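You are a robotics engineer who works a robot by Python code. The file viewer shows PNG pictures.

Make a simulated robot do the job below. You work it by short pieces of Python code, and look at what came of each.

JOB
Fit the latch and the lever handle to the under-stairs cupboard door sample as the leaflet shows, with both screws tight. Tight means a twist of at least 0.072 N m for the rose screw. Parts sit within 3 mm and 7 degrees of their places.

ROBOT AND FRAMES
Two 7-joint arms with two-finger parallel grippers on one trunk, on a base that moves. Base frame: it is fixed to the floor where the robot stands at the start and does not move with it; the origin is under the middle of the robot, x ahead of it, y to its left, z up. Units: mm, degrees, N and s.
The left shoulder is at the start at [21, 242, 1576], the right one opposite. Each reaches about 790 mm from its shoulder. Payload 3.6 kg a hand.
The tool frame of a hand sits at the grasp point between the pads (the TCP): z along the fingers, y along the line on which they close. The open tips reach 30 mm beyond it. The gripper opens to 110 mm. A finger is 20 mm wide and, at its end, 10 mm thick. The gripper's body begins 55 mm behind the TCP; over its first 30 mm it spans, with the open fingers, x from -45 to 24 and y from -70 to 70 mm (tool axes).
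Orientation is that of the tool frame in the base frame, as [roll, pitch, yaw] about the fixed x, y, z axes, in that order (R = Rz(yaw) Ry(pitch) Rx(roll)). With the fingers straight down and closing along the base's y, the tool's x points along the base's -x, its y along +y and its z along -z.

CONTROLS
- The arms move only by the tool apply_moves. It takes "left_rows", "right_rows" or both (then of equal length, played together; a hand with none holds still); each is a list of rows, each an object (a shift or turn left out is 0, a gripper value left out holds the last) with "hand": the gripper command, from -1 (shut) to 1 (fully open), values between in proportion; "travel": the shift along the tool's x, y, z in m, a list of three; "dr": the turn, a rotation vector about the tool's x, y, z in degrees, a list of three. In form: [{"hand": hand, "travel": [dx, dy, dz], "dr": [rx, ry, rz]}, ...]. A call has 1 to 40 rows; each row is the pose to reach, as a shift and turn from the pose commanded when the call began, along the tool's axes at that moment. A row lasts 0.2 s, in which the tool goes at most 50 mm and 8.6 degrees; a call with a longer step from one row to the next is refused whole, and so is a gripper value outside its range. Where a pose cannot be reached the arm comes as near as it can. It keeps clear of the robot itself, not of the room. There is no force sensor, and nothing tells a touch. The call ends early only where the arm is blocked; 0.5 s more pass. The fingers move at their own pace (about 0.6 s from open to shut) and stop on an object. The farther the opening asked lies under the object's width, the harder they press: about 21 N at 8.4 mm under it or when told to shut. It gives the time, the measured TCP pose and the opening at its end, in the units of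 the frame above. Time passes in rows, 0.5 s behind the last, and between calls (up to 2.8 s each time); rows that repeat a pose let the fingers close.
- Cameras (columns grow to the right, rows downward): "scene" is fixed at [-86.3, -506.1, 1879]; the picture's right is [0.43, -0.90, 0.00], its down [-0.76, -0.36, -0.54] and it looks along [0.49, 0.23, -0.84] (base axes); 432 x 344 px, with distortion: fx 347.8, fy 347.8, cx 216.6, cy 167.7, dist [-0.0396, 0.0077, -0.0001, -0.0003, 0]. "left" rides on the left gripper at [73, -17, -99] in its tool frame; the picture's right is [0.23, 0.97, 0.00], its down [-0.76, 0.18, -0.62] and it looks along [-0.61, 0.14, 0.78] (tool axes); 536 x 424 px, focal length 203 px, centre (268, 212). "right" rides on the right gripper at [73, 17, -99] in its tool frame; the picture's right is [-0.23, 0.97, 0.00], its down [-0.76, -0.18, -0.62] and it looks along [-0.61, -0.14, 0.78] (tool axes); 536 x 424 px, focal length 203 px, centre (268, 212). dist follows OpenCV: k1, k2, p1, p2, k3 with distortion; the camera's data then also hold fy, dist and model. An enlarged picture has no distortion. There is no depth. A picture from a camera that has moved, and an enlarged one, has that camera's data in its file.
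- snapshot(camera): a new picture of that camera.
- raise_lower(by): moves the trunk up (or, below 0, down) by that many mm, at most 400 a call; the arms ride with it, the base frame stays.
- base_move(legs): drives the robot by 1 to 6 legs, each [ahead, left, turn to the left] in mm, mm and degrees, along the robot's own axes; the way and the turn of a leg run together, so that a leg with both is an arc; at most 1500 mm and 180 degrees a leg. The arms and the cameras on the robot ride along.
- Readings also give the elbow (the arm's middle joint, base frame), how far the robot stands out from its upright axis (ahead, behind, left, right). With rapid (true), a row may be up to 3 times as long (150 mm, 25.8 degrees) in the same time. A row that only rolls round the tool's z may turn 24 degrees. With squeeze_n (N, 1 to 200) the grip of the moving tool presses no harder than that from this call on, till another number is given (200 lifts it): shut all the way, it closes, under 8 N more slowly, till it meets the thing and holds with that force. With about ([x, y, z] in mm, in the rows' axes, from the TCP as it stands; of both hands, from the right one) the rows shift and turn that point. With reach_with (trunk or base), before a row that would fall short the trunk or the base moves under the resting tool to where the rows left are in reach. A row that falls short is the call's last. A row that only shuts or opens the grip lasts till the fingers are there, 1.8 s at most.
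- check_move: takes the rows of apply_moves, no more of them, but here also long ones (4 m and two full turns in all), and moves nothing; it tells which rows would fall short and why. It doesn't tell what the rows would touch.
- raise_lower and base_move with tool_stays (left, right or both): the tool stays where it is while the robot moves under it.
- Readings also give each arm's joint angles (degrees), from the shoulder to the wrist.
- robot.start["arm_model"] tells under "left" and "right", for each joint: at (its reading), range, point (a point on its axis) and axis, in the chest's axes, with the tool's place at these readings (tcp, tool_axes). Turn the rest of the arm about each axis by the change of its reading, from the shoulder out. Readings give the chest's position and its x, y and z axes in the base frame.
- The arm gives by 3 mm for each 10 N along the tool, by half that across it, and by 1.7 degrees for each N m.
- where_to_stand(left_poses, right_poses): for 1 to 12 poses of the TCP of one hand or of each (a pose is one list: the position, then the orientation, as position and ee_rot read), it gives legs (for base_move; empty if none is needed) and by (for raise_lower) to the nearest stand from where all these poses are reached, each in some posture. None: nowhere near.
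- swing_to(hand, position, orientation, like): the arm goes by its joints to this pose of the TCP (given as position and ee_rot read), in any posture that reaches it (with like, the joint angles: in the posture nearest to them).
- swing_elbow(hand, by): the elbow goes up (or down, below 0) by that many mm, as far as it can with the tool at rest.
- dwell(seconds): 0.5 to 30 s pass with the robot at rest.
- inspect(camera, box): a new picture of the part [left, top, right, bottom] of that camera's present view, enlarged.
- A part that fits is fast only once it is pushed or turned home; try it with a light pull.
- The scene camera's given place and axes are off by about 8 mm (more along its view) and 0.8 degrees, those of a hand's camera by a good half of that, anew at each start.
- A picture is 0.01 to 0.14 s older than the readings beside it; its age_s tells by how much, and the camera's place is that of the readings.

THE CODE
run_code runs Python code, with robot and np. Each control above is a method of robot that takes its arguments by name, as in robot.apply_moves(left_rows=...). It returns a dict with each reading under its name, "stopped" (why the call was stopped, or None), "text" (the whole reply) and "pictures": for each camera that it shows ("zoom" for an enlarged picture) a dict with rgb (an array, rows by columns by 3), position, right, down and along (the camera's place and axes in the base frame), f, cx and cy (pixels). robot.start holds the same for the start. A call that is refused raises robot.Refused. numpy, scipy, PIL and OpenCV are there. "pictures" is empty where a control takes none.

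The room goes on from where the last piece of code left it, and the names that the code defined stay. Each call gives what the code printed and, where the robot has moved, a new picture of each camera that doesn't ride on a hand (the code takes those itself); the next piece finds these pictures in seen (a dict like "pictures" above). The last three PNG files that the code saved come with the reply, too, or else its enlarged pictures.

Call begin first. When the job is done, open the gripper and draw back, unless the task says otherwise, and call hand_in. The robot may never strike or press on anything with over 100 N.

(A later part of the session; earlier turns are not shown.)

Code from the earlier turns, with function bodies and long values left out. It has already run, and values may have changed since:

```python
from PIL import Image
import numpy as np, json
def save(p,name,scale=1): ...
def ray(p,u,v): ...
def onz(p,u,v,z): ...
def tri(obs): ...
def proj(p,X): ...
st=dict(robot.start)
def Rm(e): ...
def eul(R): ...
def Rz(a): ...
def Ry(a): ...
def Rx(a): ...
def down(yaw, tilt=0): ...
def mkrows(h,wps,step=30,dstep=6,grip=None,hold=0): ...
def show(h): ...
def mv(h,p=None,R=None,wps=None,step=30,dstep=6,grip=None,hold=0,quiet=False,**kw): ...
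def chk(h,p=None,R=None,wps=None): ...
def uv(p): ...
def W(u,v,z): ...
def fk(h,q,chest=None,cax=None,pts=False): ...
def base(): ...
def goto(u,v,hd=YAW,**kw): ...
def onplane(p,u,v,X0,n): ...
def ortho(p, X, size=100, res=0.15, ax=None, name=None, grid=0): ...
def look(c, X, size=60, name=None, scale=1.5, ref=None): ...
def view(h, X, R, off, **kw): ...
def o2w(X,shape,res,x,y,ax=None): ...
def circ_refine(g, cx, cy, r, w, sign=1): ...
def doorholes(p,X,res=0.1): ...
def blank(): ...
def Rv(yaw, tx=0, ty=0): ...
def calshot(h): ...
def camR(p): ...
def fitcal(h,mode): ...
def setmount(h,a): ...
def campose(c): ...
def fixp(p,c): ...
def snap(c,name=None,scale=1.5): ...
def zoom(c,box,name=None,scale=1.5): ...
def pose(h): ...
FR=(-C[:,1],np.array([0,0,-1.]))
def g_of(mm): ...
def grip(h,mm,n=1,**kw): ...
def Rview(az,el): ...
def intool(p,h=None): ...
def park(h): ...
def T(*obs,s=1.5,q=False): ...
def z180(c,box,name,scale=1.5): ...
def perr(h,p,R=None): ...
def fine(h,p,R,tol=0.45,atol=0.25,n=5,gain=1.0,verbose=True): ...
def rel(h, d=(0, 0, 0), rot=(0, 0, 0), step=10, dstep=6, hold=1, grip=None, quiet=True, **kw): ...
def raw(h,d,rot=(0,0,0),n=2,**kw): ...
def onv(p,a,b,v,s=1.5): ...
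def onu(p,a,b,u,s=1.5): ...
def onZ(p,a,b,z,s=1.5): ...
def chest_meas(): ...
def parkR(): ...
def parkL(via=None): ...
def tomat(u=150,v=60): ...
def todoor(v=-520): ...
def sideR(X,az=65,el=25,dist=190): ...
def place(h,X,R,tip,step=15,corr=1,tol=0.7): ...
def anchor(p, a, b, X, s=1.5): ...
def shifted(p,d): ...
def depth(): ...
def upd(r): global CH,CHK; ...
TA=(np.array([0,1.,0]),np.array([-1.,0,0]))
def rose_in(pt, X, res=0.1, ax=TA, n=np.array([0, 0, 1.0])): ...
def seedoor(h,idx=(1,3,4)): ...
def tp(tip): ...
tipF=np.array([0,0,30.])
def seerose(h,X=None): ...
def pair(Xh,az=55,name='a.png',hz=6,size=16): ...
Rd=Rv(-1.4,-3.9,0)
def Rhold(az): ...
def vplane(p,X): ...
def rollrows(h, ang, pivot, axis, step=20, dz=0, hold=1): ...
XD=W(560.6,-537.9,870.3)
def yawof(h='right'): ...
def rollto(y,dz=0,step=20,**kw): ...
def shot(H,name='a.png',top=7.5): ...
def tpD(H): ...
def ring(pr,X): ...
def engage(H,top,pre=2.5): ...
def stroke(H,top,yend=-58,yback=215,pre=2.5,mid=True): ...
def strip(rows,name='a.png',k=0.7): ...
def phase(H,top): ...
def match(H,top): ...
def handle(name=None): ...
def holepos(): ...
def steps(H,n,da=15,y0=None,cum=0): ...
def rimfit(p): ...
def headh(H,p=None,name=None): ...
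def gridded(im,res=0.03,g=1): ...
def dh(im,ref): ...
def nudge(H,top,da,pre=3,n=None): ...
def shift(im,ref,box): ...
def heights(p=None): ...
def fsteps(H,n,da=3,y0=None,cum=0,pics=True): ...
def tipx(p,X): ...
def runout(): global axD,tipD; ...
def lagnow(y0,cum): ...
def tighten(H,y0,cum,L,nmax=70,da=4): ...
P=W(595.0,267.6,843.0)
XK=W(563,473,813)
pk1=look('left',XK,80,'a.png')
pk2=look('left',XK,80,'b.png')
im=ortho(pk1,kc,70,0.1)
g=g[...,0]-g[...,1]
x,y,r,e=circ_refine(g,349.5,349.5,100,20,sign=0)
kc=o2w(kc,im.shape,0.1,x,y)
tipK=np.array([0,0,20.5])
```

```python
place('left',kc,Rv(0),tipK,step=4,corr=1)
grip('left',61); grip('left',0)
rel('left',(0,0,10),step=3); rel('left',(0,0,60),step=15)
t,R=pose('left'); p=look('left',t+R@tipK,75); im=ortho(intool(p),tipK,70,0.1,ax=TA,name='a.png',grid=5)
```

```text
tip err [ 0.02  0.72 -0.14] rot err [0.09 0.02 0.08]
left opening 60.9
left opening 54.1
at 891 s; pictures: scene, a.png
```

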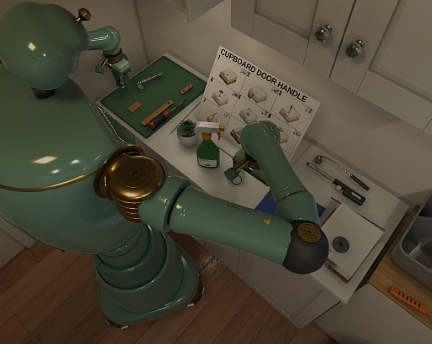

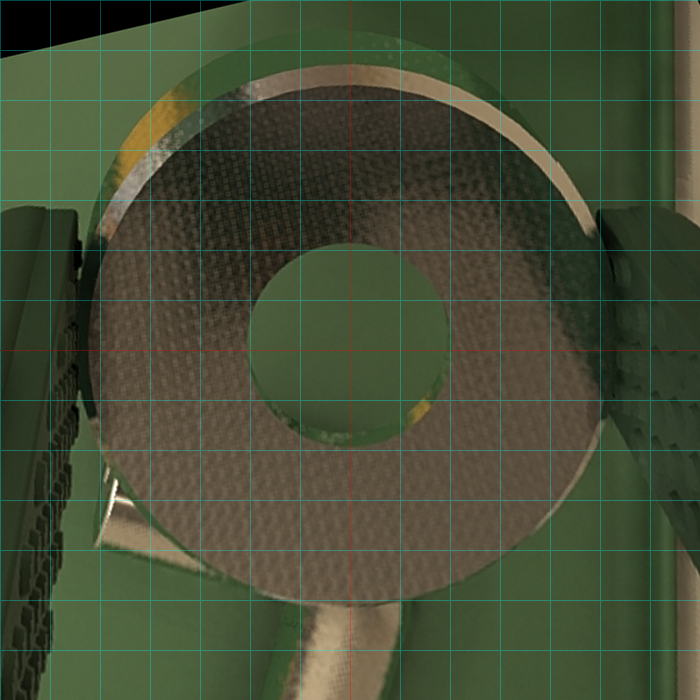

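```python
tipK=np.array([0.5,0,20.5])
parkL(); todoor()
mv('left',W(470,-470,1010),Rv(0),quiet=True)
view('left',XD,Rv(0),[66,-15,90],hold=1)
p=look('left',XD+[0,0,5],64); im=ortho(p,XD+[0,0,5],64,0.08,name='a.png',grid=5)
sideR(XD+[0,0,10],az=72,el=25,dist=190); pr=look('right',XD+[0,0,10],60,'b.png')
```

```text
base [ 98.67  57.25 -16.7 ] stands out [388.0, 300.0, 611.0, 600.0]
base [ 105.7  -522.21  -15.7 ] stands out [387.0, 300.0, 611.0, 599.0]
left t=903 [445.5, -682.7, 959.4] [179.7, 0.0, 163.2] open 54.1 J [62.2, -4.3, -60.8, 54.8, 84.7, -115.4, 86.6] elb [306.6, -431.7, 1147.6]
right t=908 [278.3, -818.3, 962.3] [179.7, 65.2, -125.4] open 109.6 J [41.8, 65.1, -76.4, 106.1, 152.1, -26.3, -91.1] elb [-53.0, -1063.1, 1182.4]
[ 505.69 -700.92  961.24]
at 907 s; pictures: scene, a.png, b.png
```

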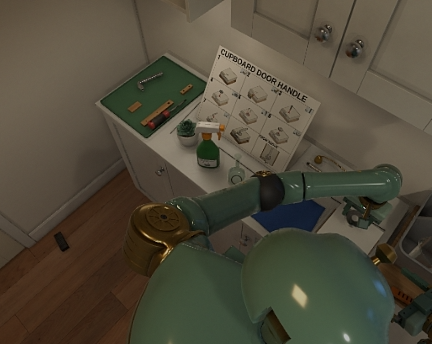

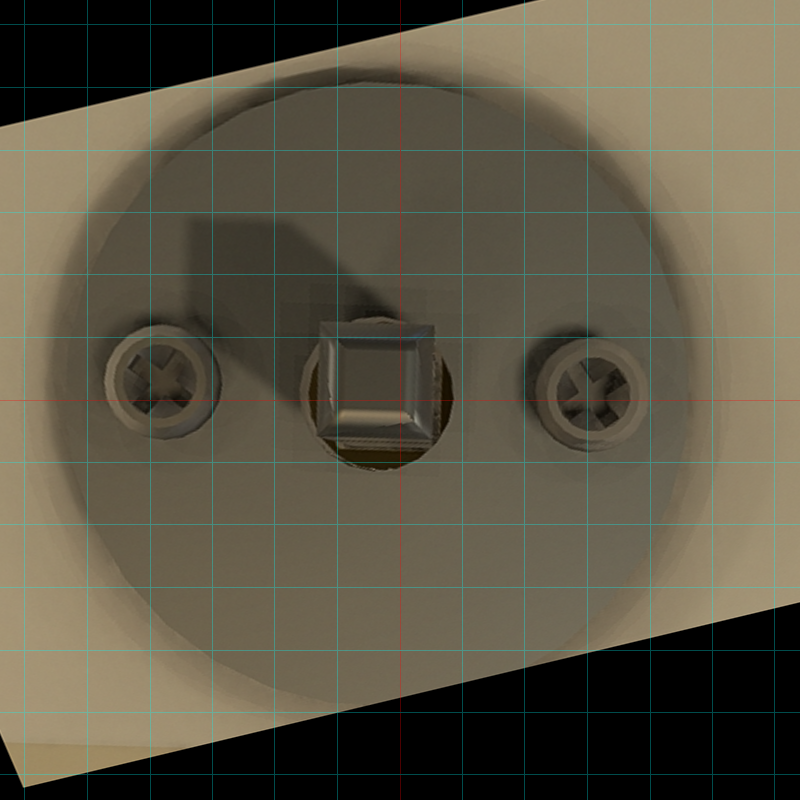

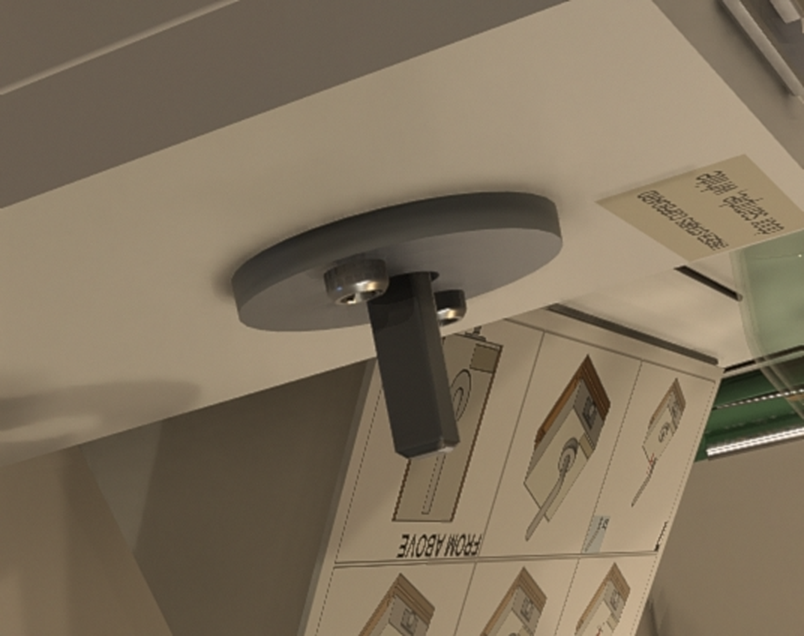

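```python
XD=W(561.15,-536.05,870.3)
place('left',XD+[0,0,50],Rv(0),tipK,corr=1)
place('left',XD+[0,0,20.5],Rv(0),tipK,step=6,corr=2)
pl=look('left',XD+[0,0,15],75,'a.png'); pr=look('right',XD+[0,0,10],60)
ortho(pr,XD+[0,0,10],(70,40),0.08,ax=vplane(pr,XD),name='b.png',grid=5);
```

```text
tip err [ 0.52 -0.41  0.31] rot err [-0.15  0.24 -0.33]
tip err [-0.21 -0.37  0.68] rot err [-0.13 -0.37  0.11]
at 912 s; pictures: scene, a.png, b.png
```

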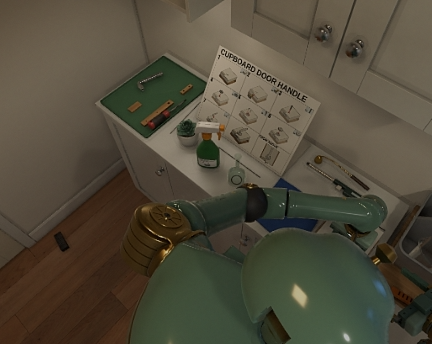

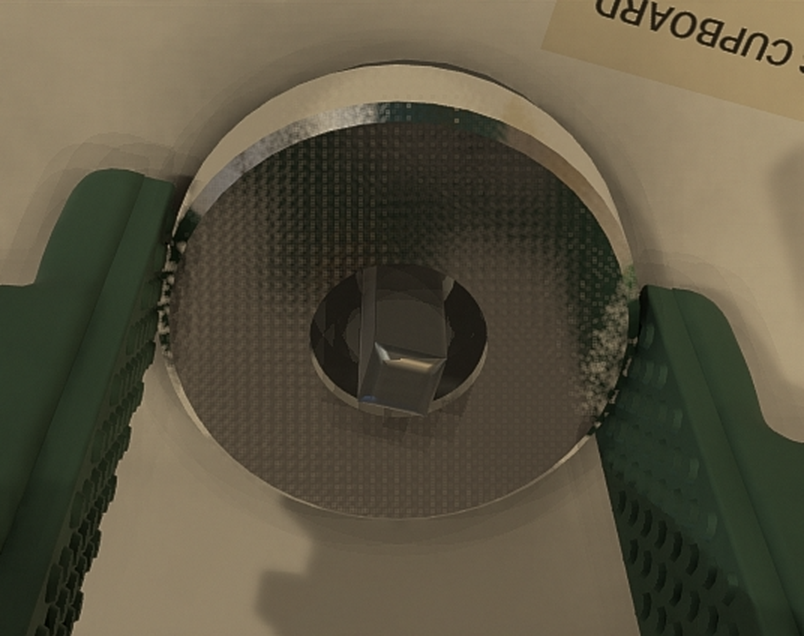

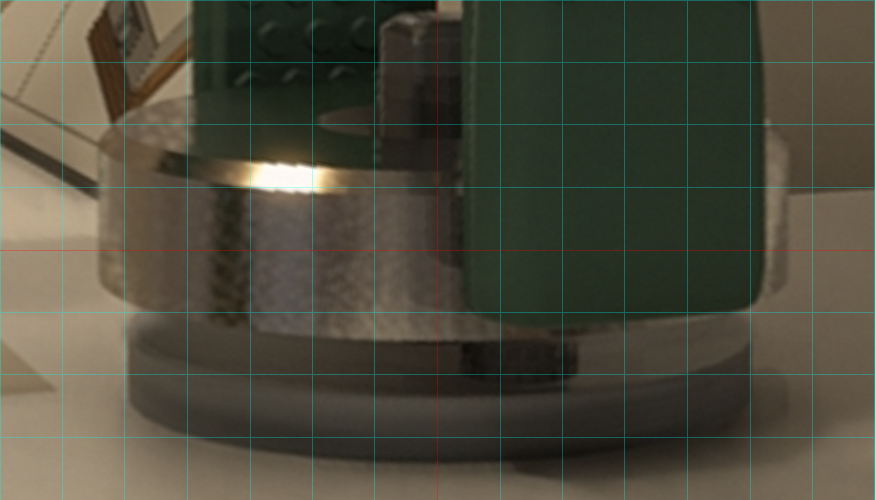

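```python
raw('left',(-0.3,0.3,-2.5)); print(tp(tipK))
for i in range(3):
    raw('left',(0,0,-2)); print(tp(tipK),uv(st['left_position'])[2])
pr=look('right',XD+[0,0,10],60)
ortho(pr,XD+[0,0,10],(70,40),0.08,ax=vplane(pr,XD),name='b.png',grid=5);
```

```text
[-0.29 -0.17 17.87]
[-0.88  0.31 16.13] 908.7
[ 0.11  0.65 14.91] 905.8
[ 0.3   0.35 12.68] 904.1
at 915 s; pictures: scene, b.png
```

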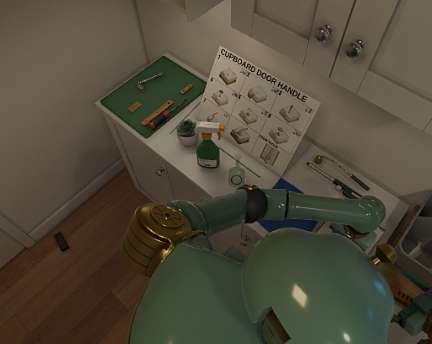

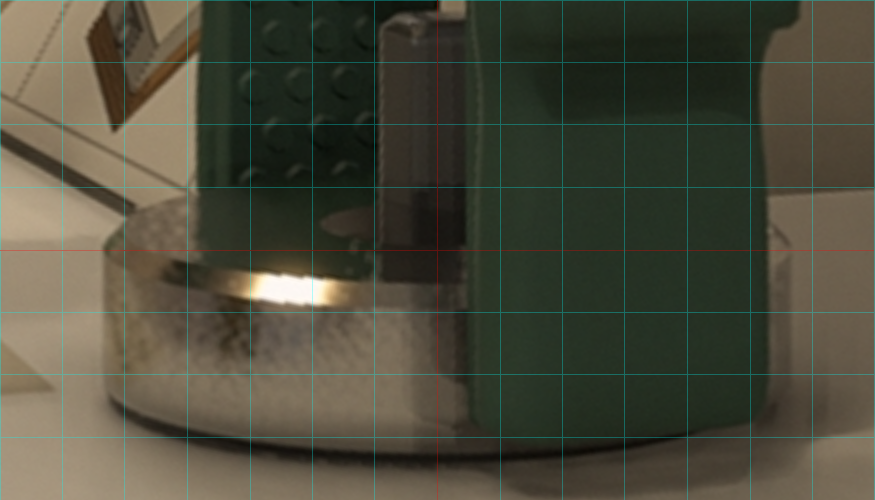

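```python
ims=[]
def sideim(z=10,size=(70,30),res=0.1):
    pr=look('right',XD+[0,0,z],60); return ortho(pr,XD+[0,0,z],size,res,ax=vplane(pr,XD),grid=5)
for i in range(2):
    raw('left',(0,0,-2)); print(tp(tipK),uv(st['left_position'])[2])
ims.append(sideim())
raw('left',(0,0,3)); grip('left',66); rel('left',(0,0,16),step=4)
ims.append(sideim())
grip('left',26)
e=tp(tipF); rel('left',(-e[0],-e[1],13-e[2]),step=3); print(tp(tipF))
for i in range(4): raw('left',(0,0,-2)); print(tp(tipF),uv(st['left_position'])[2])
ims.append(sideim())
raw('left',(0,0,10)); rel('left',(0,0,25),step=8)
ims.append(sideim())
Image.fromarray(np.vstack([np.hstack(ims[:2]),np.hstack(ims[2:])])).save('a.png')
```

```text
[ 0.32  0.35 11.34] 903.8
[ 0.18  0.64 11.63] 903.8
left opening 66.2
left opening 25.8
[-0.29 -0.73 12.36]
[-0.94 -0.81 11.35] 912.6
[-0.09 -0.73 11.16] 912.6
[ 0.49 -1.37 11.91] 912.6
[ 0.86 -2.04 11.72] 912.5
at 923 s; pictures: scene, a.png
```

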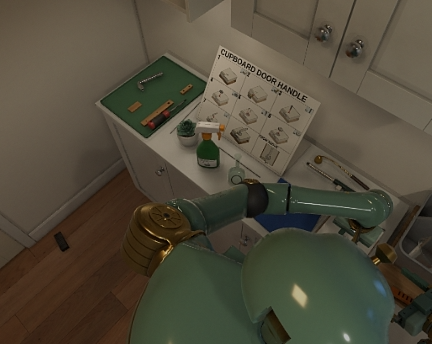

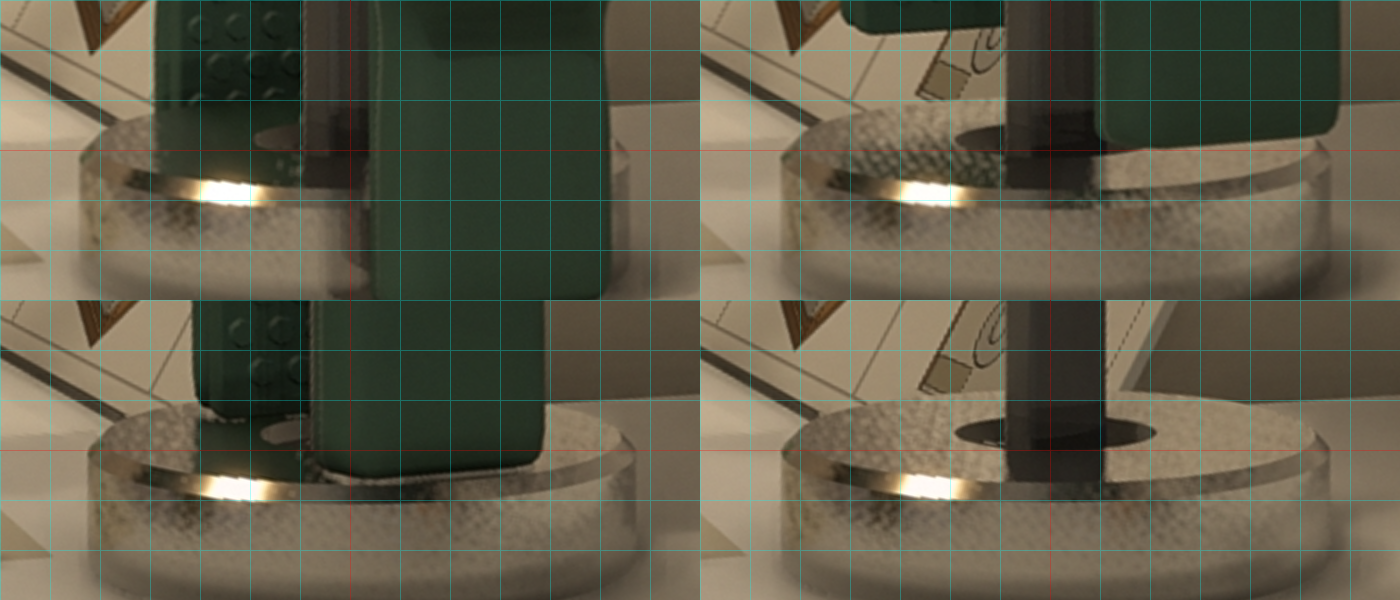

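```python
grip('left',66)
place('left',XD+[0,0,12],Rv(0),np.array([0,0,22.]),step=8,corr=1)
grip('left',59); grip('left',0,squeeze_n=2); upd(robot.dwell(seconds=1)); print(st['left_opening'])
ims=[sideim(8)]
raw('left',(0,0,2)); raw('left',(0,0,2.5)); print(tp(np.array([0,0,22.]))); ims.append(sideim(8))
grip('left',66,squeeze_n=200); rel('left',(0,0,45),step=10); ims.append(sideim(8))
Image.fromarray(np.vstack(ims)).save('a.png')
pr=look('right',XD+[0,0,10],60,'b.png')
```

```text
left opening 65.9
tip err [-0.47 -0.49 -0.17] rot err [-0.32  0.04  0.19]
left opening 58.9
left opening 54.8
54.8
[-0.73 -1.22 17.19]
left opening 65.5
at 933 s; pictures: scene, a.png, b.png
```

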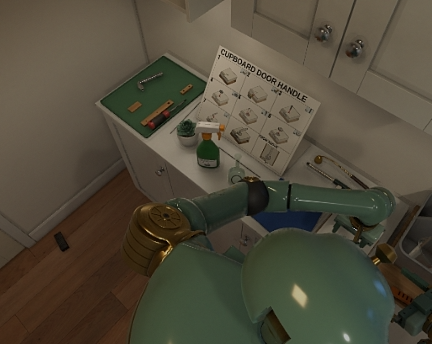

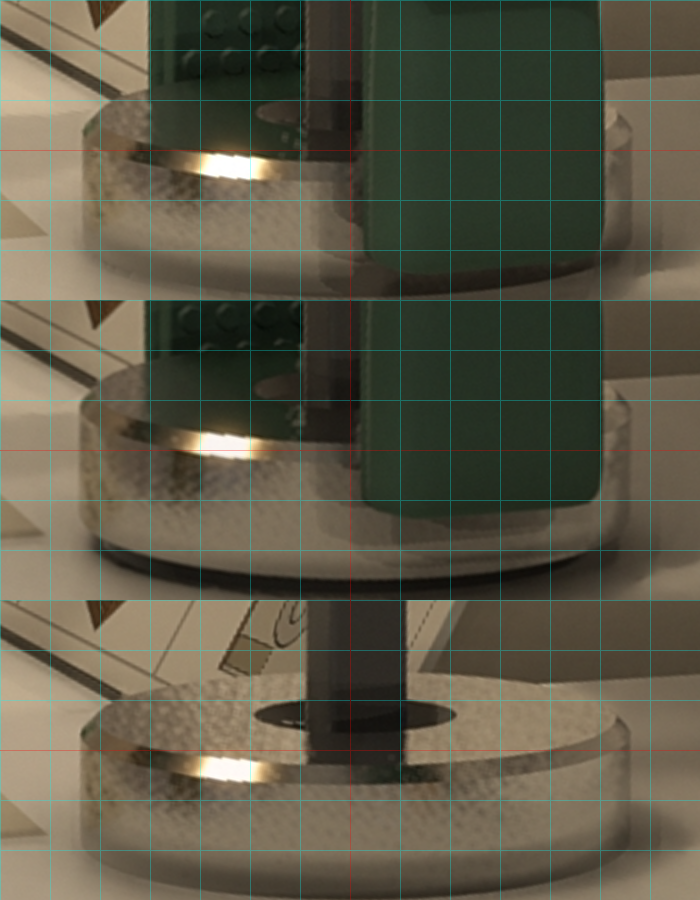

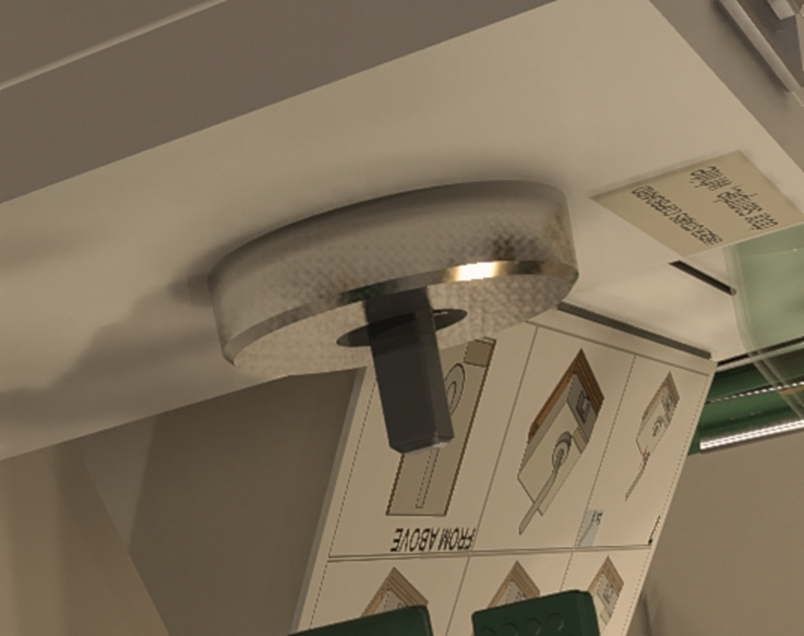

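```python
def presscover(over):
    grip('left',26,squeeze_n=200)
    place('left',XD+[0,0,14],Rv(0),tipF,step=8,corr=1)
    n=int(round((over+2)/2))
    for i in range(n): raw('left',(0,0,-2)); print(np.round(uv(st['left_position'])[2],1),end=' ')
    print(); im=sideim(8); raw('left',(0,0,2*n+3)); return im
def pullcover(F=1):
    grip('left',66,squeeze_n=200)
    place('left',XD+[0,0,12],Rv(0),np.array([0,0,22.]),step=8,corr=2,tol=0.4)
    grip('left',59); grip('left',0,squeeze_n=F); upd(robot.dwell(seconds=1.5)); print(st['left_opening'])
    a=sideim(8); raw('left',(0,0,2)); raw('left',(0,0,2)); print(tp(np.array([0,0,22.]))); b=sideim(8)
    grip('left',66,squeeze_n=200); rel('left',(0,0,20),step=10); return [a,b,sideim(8)]
ims=[presscover(12)]+pullcover(1)
Image.fromarray(np.vstack([np.hstack(ims[:2]),np.hstack(ims[2:])])).save('a.png')
```

```text
left opening 25.7
tip err [0.23 0.49 0.09] rot err [ 0.07  0.05 -0.16]
913.2 913.2 913.2 913.1 913.1 913.1 913.1 
left opening 65.6
tip err [-0.06 -0.05 -0.39] rot err [ 0.14  0.12 -0.2 ]
left opening 58.3
left opening 54.5
54.5
[-0.43  0.06 14.73]
left opening 65.7
at 948 s; pictures: scene, a.png
```

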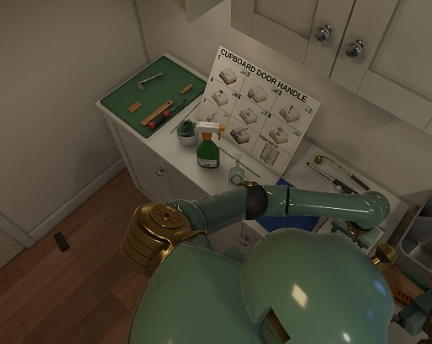

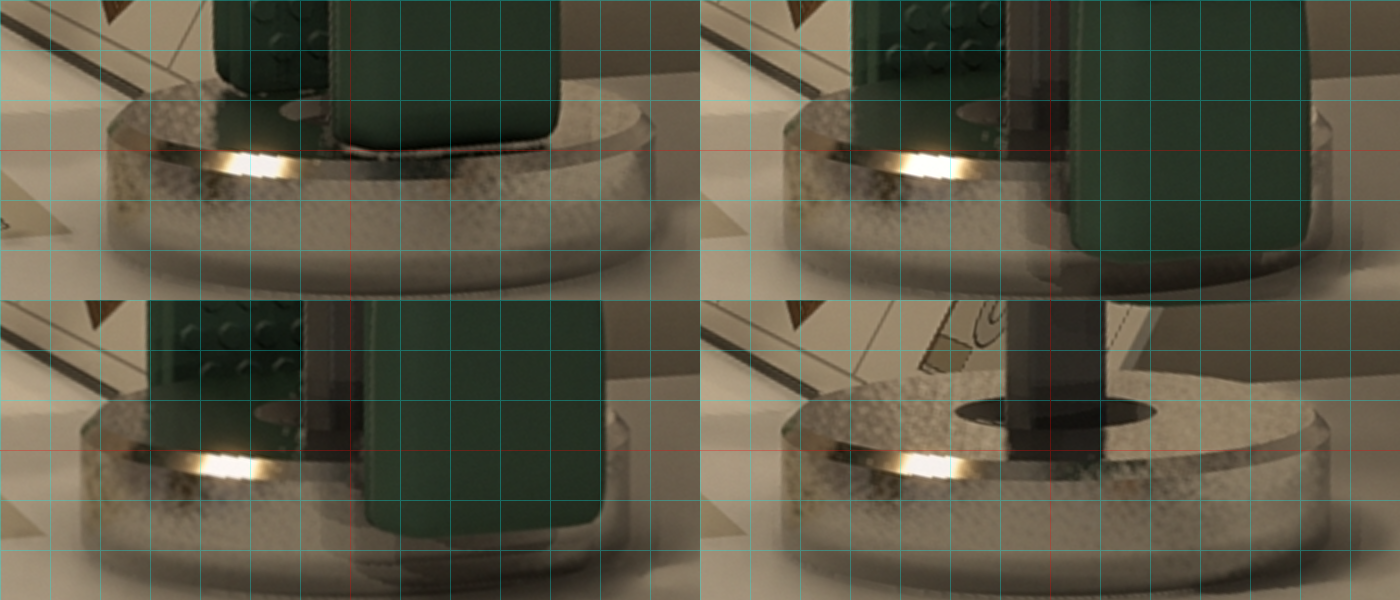

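```python
parkL(); parkR(); tomat(u=170)
XV=W(680,470,813)
mv('left',W(560,440,1000),Rv(0),grip=1,quiet=True)
view('left',XV,Rv(-90),[45,-10,120],hold=1)
pv1=look('left',XV,150,'a.png')
view('left',XV+W(-30,0,0),Rv(0,30,0),[0,0,110],hold=1)
pv2=look('left',XV,130,'b.png')
ortho(pv1,W(680,465,813),(110,170),0.2,name='c.png',grid=10);
```

```text
base [107.66  52.15 -17.9 ] stands out [373.0, 298.0, 595.0, 607.0]
base [169.48  58.93 -17.2 ] stands out [374.0, 300.0, 596.0, 606.0]
left t=968 [785.6, 205.7, 933.4] [-179.9, 0.2, 73.1] open 109.4 J [46.7, 37.2, -37.3, 69.5, 87.8, -114.0, -38.4] elb [526.6, 333.6, 1124.2]
left t=972 [703.6, 274.2, 906.9] [179.6, 30.4, 163.2] open 109.4 J [-3.3, 47.7, -5.8, 107.7, 56.1, -73.1, 39.9] elb [359.2, 441.1, 1089.7]
at 972 s; pictures: scene, a.png, b.png, c.png
```

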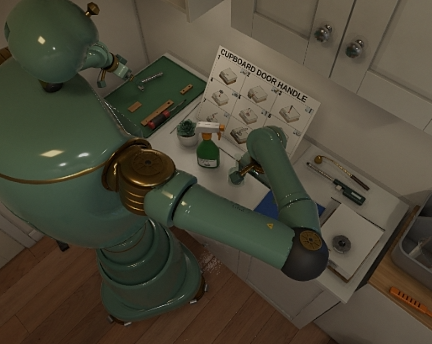

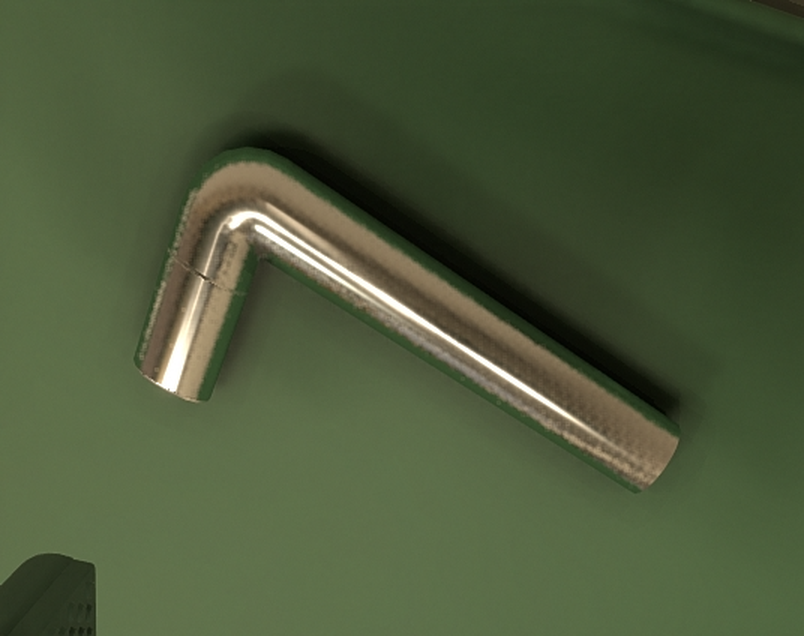

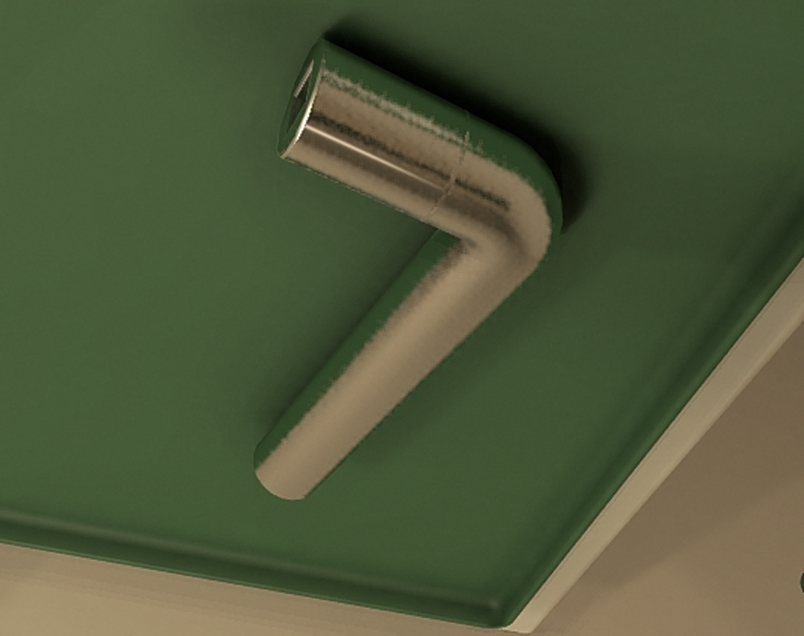

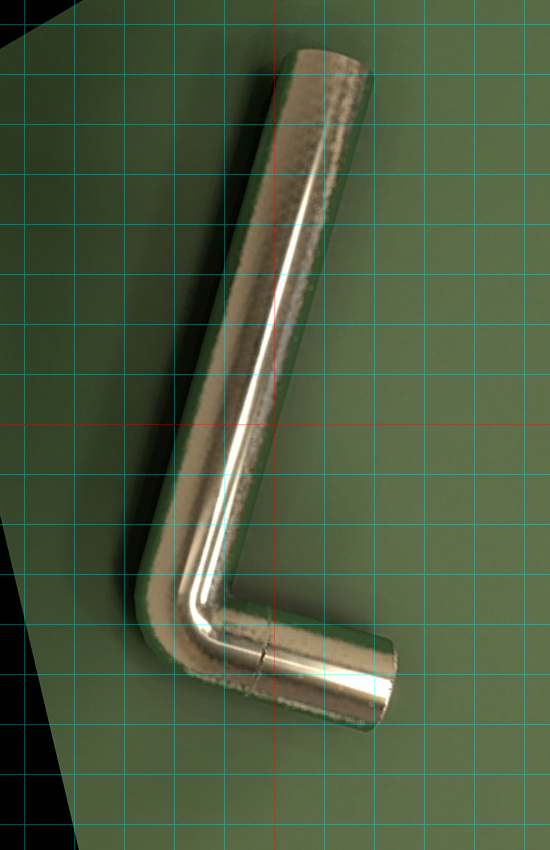

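```python
ne=T((pv1,173,382),(pv2,302,97)); zb=ne[2]
sc=(pv1['position'][2]-zb)/(pv1['position'][2]-813.); o=pv1['position']
corner=o+(W(639.8,485.0,813)-o)*sc; print(uv(corner))
Rg=Rv(-15.5); XG=corner-Rg[:,0]*60; tipB=np.array([0,0,23.8])
mv('left',XG+[0,0,80],Rg,grip=g_of(40),quiet=True)
place('left',XG+[0,0,18],Rg,tipB,corr=1)
place('left',XG,Rg,tipB,step=5,corr=1)
t,R=pose('left'); p=look('left',t+R@[30,0,24],110); ortho(intool(p),np.array([30,-10,23.8]),(90,100),0.125,ax=TA,name='a.png',grid=5);
```

```text
[628.23 443.93 813.6 ] [0.13, 0.13]
[639.9  485.03 813.6 ]
tip err [ 0.77  2.05 -0.69] rot err [ 0.28 -0.22  0.14]
tip err [-0.01 -0.66 -0.21] rot err [-0.1   0.15  0.2 ]
at 976 s; pictures: scene, a.png
```

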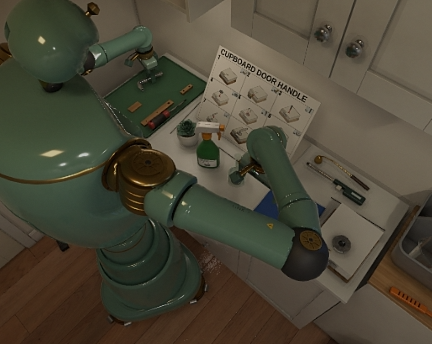

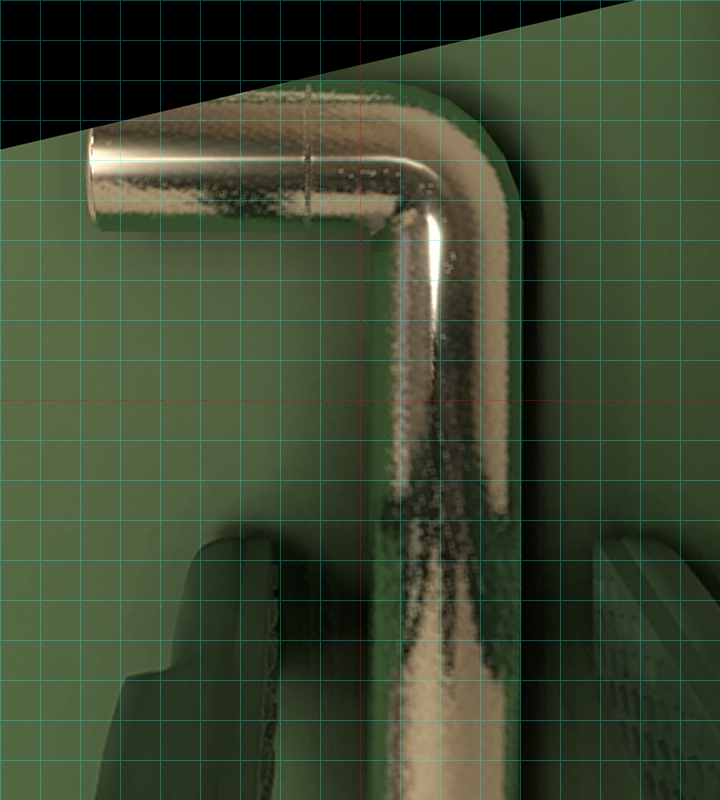

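```python
grip('left',25); grip('left',0)
rel('left',(0,0,12),step=3)
t,R=pose('left'); p=look('left',t+R@[40,-10,24],110); a=ortho(intool(p),np.array([35,-10,23.8]),(90,100),0.15,ax=TA,grid=5)
rel('left',(0,0,50),step=15); upd(robot.dwell(seconds=2))
t,R=pose('left'); p=look('left',t+R@[40,-10,24],110); b=ortho(intool(p),np.array([35,-10,23.8]),(90,100),0.15,ax=TA,grid=5)
Image.fromarray(np.hstack([a,b])).save('a.png'); zoom('scene',[112,45,184,102],'b.png',1.5);
```

```text
left opening 25.2
left opening 18.4
at 982 s; pictures: scene, a.png, b.png
```

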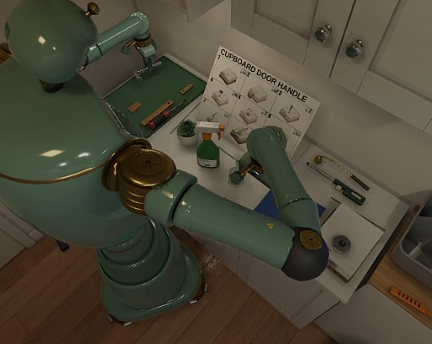

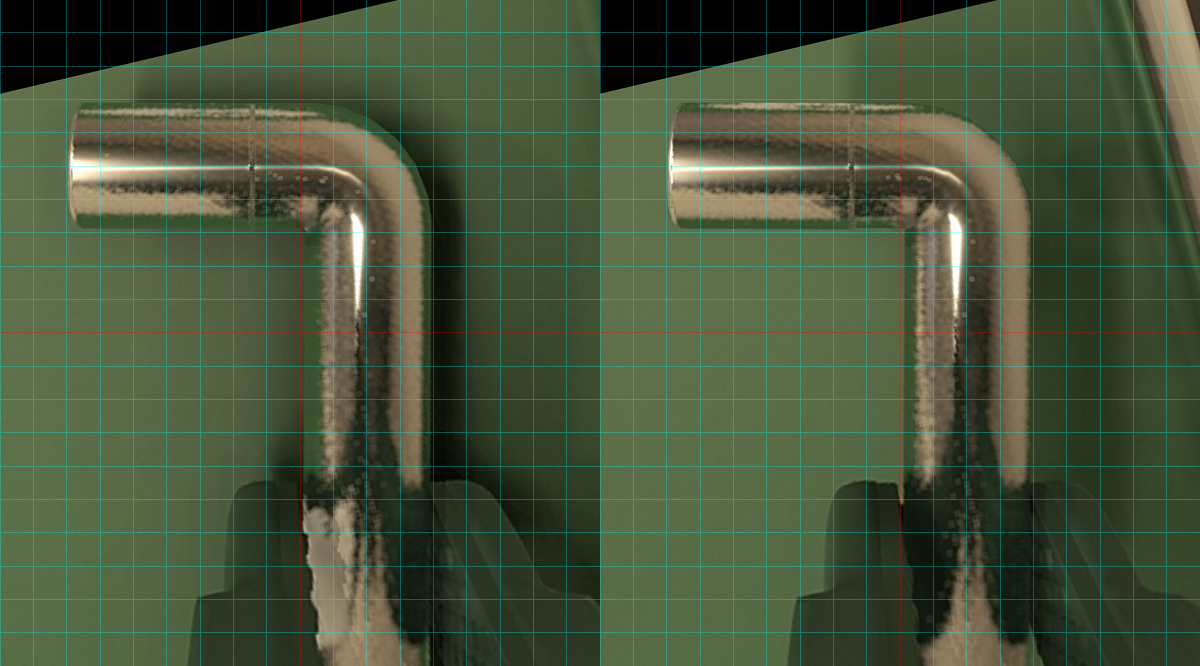

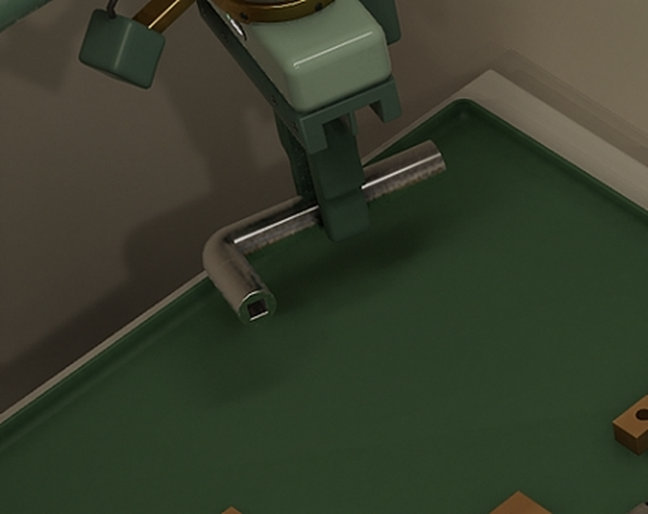

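```python
mv('left',wps=[(W(660,450,980),Rg),(W(470,370,1030),Rv(-70))],quiet=True,step=25)
todoor()
def Rup(az):
    z=W(np.cos(np.radians(az)),np.sin(np.radians(az)),0); y=np.array([0,0,1.]); return np.array([np.cross(y,z),y,z]).T
RU=Rup(-50)
w=[(W(440,-400,1030),Rv(-110)),(W(450,-515,1010),RU)]
r=chk('left',wps=w)
if 'every row' in r['text']:
    mv('left',wps=w,step=20,dstep=5,hold=1); print(uv(st['left_elbow']))
    t,R=pose('left'); p=look('left',t+R@[40,-10,24],110); b2=ortho(intool(p),np.array([35,-10,23.8]),(90,100),0.15,ax=TA,grid=5)
    Image.fromarray(np.hstack([b,b2])).save('a.png')
```

```text
base [102.41  62.47 -17.3 ] stands out [371.0, 305.0, 593.0, 606.0]
base [  97.52 -515.3   -17.6 ] stands out [373.0, 305.0, 593.0, 605.0]
every row is in reach
left t=997 [280.6, -622.7, 1010.7] [90.3, 0.3, 23.2] open 18.4 J [0.4, 29.0, -47.3, 118.8, -20.0, -6.7, -49.8] elb [100.2, -180.6, 1018.3]
[ 148.62 -143.41 1018.3 ]
at 997 s; pictures: scene, a.png
```

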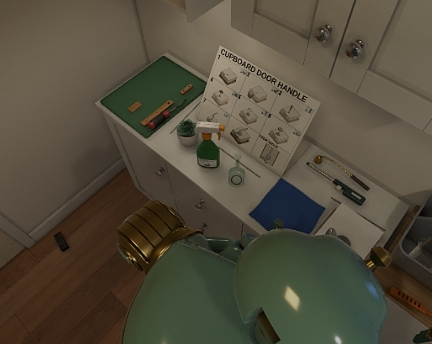

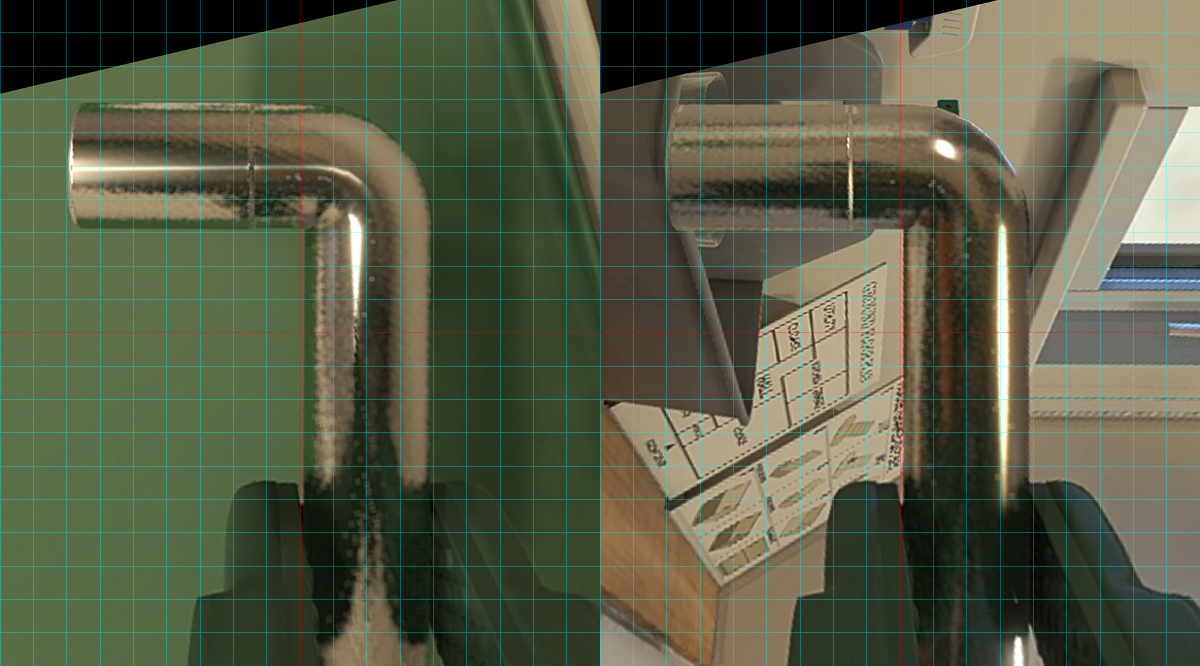

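```python
t,R=pose('left'); XE=t+R@[60,0,23.8]; print(uv(XE))
Rh=Rv(220)
w=[(W(480,-720,1080),Rv(110)),(XE+W(0,-60,75),Rh)]
r=chk('right',wps=w)
if 'every row' in r['text']:
    mv('right',wps=w,grip=g_of(44),dstep=7,hold=1)
    mv('right',XE+[0,0,62],Rh,hold=1)
    pr=look('right',XE+[0,0,-15],90,'a.png'); tr,Rr2=pose('right')
    prt=intool(pr,'left')
    # view on the plane across the bar, and from above
    A=ortho(prt,np.array([60,-20,23.8]),(50,80),0.125,ax=(np.array([0,0,1.]),np.array([0,-1.,0])),grid=5)
    B=ortho(prt,np.array([35,0,23.8]),(50,80),0.125,ax=(np.array([0,0,1.]),np.array([1.,0,0])),grid=5)
    Image.fromarray(np.hstack([A,B])).save('b.png')
```

```text
[ 511.88 -493.53 1009.53]
right hand would fall short: row 23, 24, 25, 26, 27, 28 (row 23: joint 3, 7 at its end (1 is at the shoulder); short by 2.0 mm and 80.0 degrees; another posture of the arm reaches the last pose; with reach_with the robot looks for a place from which the rows are in reach)
at 997 s; pictures: scene
```

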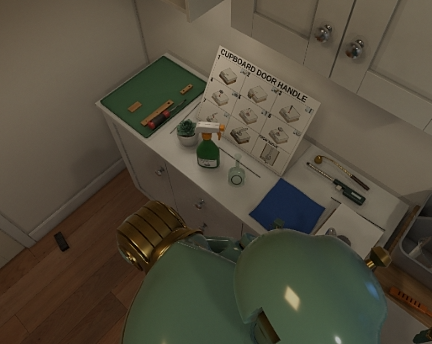

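```python
import inspect as _ins
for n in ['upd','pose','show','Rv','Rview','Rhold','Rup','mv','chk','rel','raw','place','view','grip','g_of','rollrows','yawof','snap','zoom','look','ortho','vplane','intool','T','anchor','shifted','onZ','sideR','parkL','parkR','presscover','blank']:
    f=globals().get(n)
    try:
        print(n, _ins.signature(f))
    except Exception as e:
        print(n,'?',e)
print(st.keys())
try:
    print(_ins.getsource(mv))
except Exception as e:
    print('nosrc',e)
show()
```

```text
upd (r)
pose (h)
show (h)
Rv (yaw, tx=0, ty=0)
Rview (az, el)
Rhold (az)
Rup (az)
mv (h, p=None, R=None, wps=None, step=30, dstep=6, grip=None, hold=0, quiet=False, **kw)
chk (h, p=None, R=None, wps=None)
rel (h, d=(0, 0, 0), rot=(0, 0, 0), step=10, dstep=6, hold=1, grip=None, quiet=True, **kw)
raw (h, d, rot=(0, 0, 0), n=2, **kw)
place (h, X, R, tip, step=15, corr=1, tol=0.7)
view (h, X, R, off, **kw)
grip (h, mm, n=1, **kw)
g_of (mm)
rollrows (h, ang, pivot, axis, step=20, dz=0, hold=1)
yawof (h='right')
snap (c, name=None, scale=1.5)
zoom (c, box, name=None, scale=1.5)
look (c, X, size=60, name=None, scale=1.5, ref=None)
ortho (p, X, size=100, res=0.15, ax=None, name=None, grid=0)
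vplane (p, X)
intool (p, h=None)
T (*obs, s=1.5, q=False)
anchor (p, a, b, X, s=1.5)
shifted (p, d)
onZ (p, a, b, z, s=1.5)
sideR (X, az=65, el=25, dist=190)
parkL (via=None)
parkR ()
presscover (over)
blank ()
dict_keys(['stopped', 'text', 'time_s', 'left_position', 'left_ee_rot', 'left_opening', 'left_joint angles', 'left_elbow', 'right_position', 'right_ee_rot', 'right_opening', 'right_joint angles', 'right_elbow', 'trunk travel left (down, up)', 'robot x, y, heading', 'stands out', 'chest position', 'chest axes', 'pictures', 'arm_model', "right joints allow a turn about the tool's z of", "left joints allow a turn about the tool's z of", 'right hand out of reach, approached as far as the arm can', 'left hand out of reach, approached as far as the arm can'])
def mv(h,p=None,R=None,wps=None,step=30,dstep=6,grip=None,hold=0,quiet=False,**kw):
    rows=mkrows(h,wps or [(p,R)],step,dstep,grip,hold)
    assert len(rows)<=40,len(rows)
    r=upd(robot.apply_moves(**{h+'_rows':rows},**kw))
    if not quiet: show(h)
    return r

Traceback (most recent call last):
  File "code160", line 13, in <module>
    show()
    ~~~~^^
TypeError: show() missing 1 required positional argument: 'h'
at 997 s; pictures: none, as the robot has not moved
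```

```python
show('left');show('right')
print(st['text'])
```

```text
left t=997 [280.6, -622.7, 1010.7] [90.3, 0.3, 23.2] open 18.4 J [0.4, 29.0, -47.3, 118.8, -20.0, -6.7, -49.8] elb [100.2, -180.6, 1018.3]
right t=997 [151.1, -929.7, 1028.2] [180.0, 0.0, 161.7] open 109.6 J [77.4, 78.0, -90.4, 131.6, 105.5, -95.9, 84.7] elb [-89.2, -1075.5, 1276.6]
time_s: 996.7
left_position: [280.6, -622.7, 1010.7]
left_ee_rot: [90.3, 0.3, 23.2]
left_opening: 18.4
left_joint angles: [0.4, 29.0, -47.3, 118.8, -20.0, -6.7, -49.8]
left_elbow: [100.2, -180.6, 1018.3]
right_position: [151.1, -929.7, 1028.2]
right_ee_rot: [180.0, 0.0, 161.7]
right_opening: 109.6
right_joint angles: [77.4, 78.0, -90.4, 131.6, 105.5, -95.9, 84.7]
right_elbow: [-89.2, -1075.5, 1276.6]
left joints allow a turn about the tool's z of: [240.0, -320.0]
trunk travel left (down, up): [-416.0, 347.0]
robot x, y, heading: [-57.3, -521.1, -17.6]
stands out: [379.0, 305.0, 448.0, 606.0]
chest position: [-31.9, -528.8, 1302.3]
chest axes: [[0.9522, -0.2986, -0.0641], [0.2992, 0.9542, -0.0001], [0.0612, -0.0191, 0.9979]]
at 997 s; pictures: none, as the robot has not moved
```

```python
print([ (j['range']) for j in robot.start['arm_model']['right']['joints']] if 'joints' in robot.start['arm_model']['right'] else robot.start['arm_model']['right'])
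r=chk('right',wps=[(W(480,-720,1090),Rv(0)),(W(500,-640,1100),Rv(100))])
```

```text
{'at': [2.41, -3.57, 8.02, 101.19, 42.61, -129.33, 37.79], 'range': [[-66.0, 170.0], [-23.0, 147.0], [-147.0, 147.0], [2.0, 144.0], [-164.0, 164.0], [-164.0, 164.0], [-172.0, 172.0]], 'point': [[19.6, -173.9, 0.2], [19.6, -241.9, 0.2], [23.6, -236.1, -93.1], [61.6, -226.5, -309.9], [157.2, -239.2, -317.4], [345.7, -268.4, -273.1], [345.8, -268.3, -328.1]], 'axis': [[0.0, -1.0, -0.0001], [-0.9991, 0.0, -0.0423], [0.0422, 0.0624, -0.9972], [-0.1369, -0.9883, -0.0676], [0.9627, -0.1488, 0.2261], [0.5311, -0.6843, -0.4997], [0.0011, 0.0001, -1.0]], 'slides': [False, False, False, False, False, False, False], 'tcp': [345.9, -268.3, -463.1], 'tool_axes': [[-1.0, 0.0, -0.0011], [0.0, 1.0, 0.0001], [0.0011, 0.0001, -1.0]]}
every row is in reach
at 997 s; pictures: scene
```

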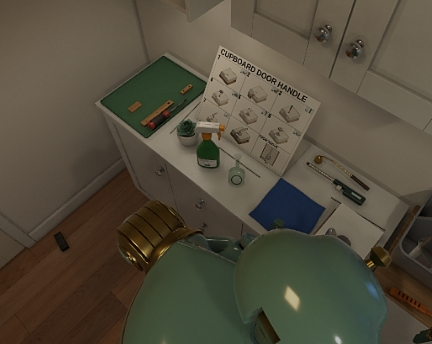

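```python
mv('right',wps=[(W(480,-720,1090),Rv(0)),(W(500,-650,1100),Rv(100))],hold=1)
print(st["right joints allow a turn about the tool's z of"])
r=robot.check_move(right_rows=rollrows('right',-120,[0,0,0],[0,0,1.]));print(r['text'])
```

```text
right t=1002 [286.2, -766.7, 1099.3] [-180.0, -0.1, -97.1] open 109.6 J [81.0, 36.1, -77.2, 114.8, 125.4, -122.9, 19.2] elb [117.7, -1000.9, 1245.9]
[190.0, -210.0]
every row is in reach
at 1002 s; pictures: scene
```

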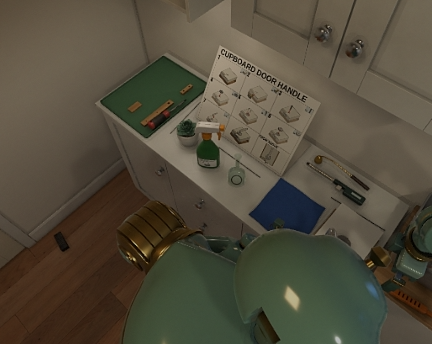

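```python
upd(robot.apply_moves(right_rows=rollrows('right',-120,[0,0,0],[0,0,1.])));show('right');print(yawof())
chk('right',XE+W(0,0,85),Rv(220))
p=snap('right','a.png')
```

```text
right t=1004 [288.3, -766.8, 1099.0] [-179.9, 0.3, 23.3] open 109.6 J [71.1, 33.1, -65.0, 114.4, 130.6, -139.1, -92.4] elb [115.7, -982.1, 1207.5]
220.39392950914967
every row is in reach
at 1004 s; pictures: scene, a.png
```

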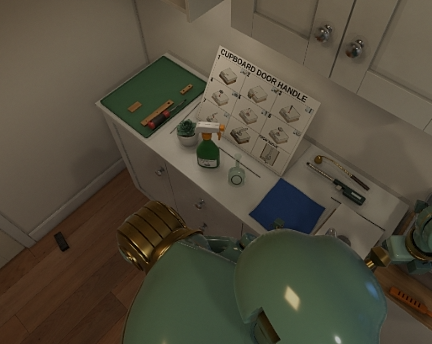

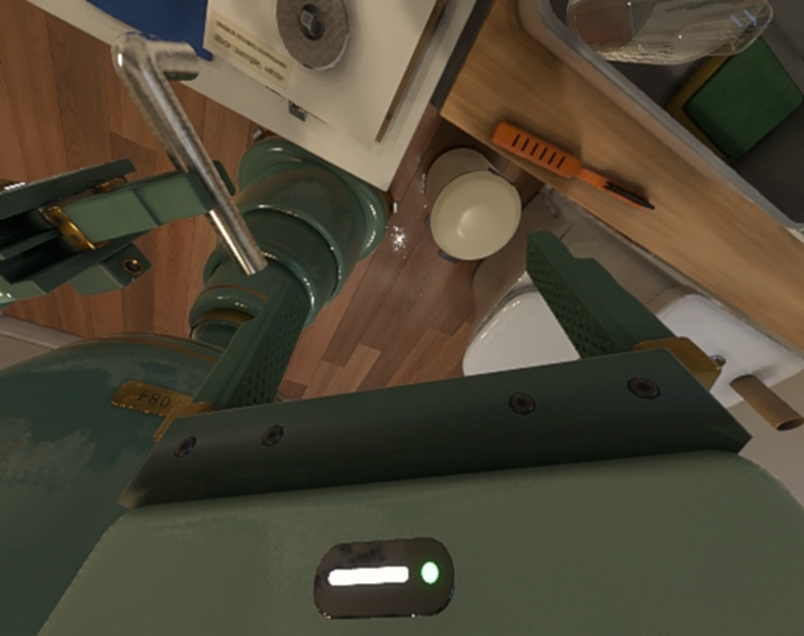

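```python
grip('right',50)
mv('right',XE+W(0,0,70),Rv(220),step=20,hold=1)
pr=look('right',XE+W(-10,-10,-15),130,'a.png')
pl=look('left',XE+W(0,0,0),130,'b.png')
```

```text
right opening 49.9
right t=1007 [349.3, -619.8, 1081.4] [179.6, 0.0, 22.8] open 49.9 J [72.7, 5.1, -70.7, 92.0, 119.8, -136.4, -88.9] elb [198.1, -852.0, 1197.4]
at 1007 s; pictures: scene, a.png, b.png
```

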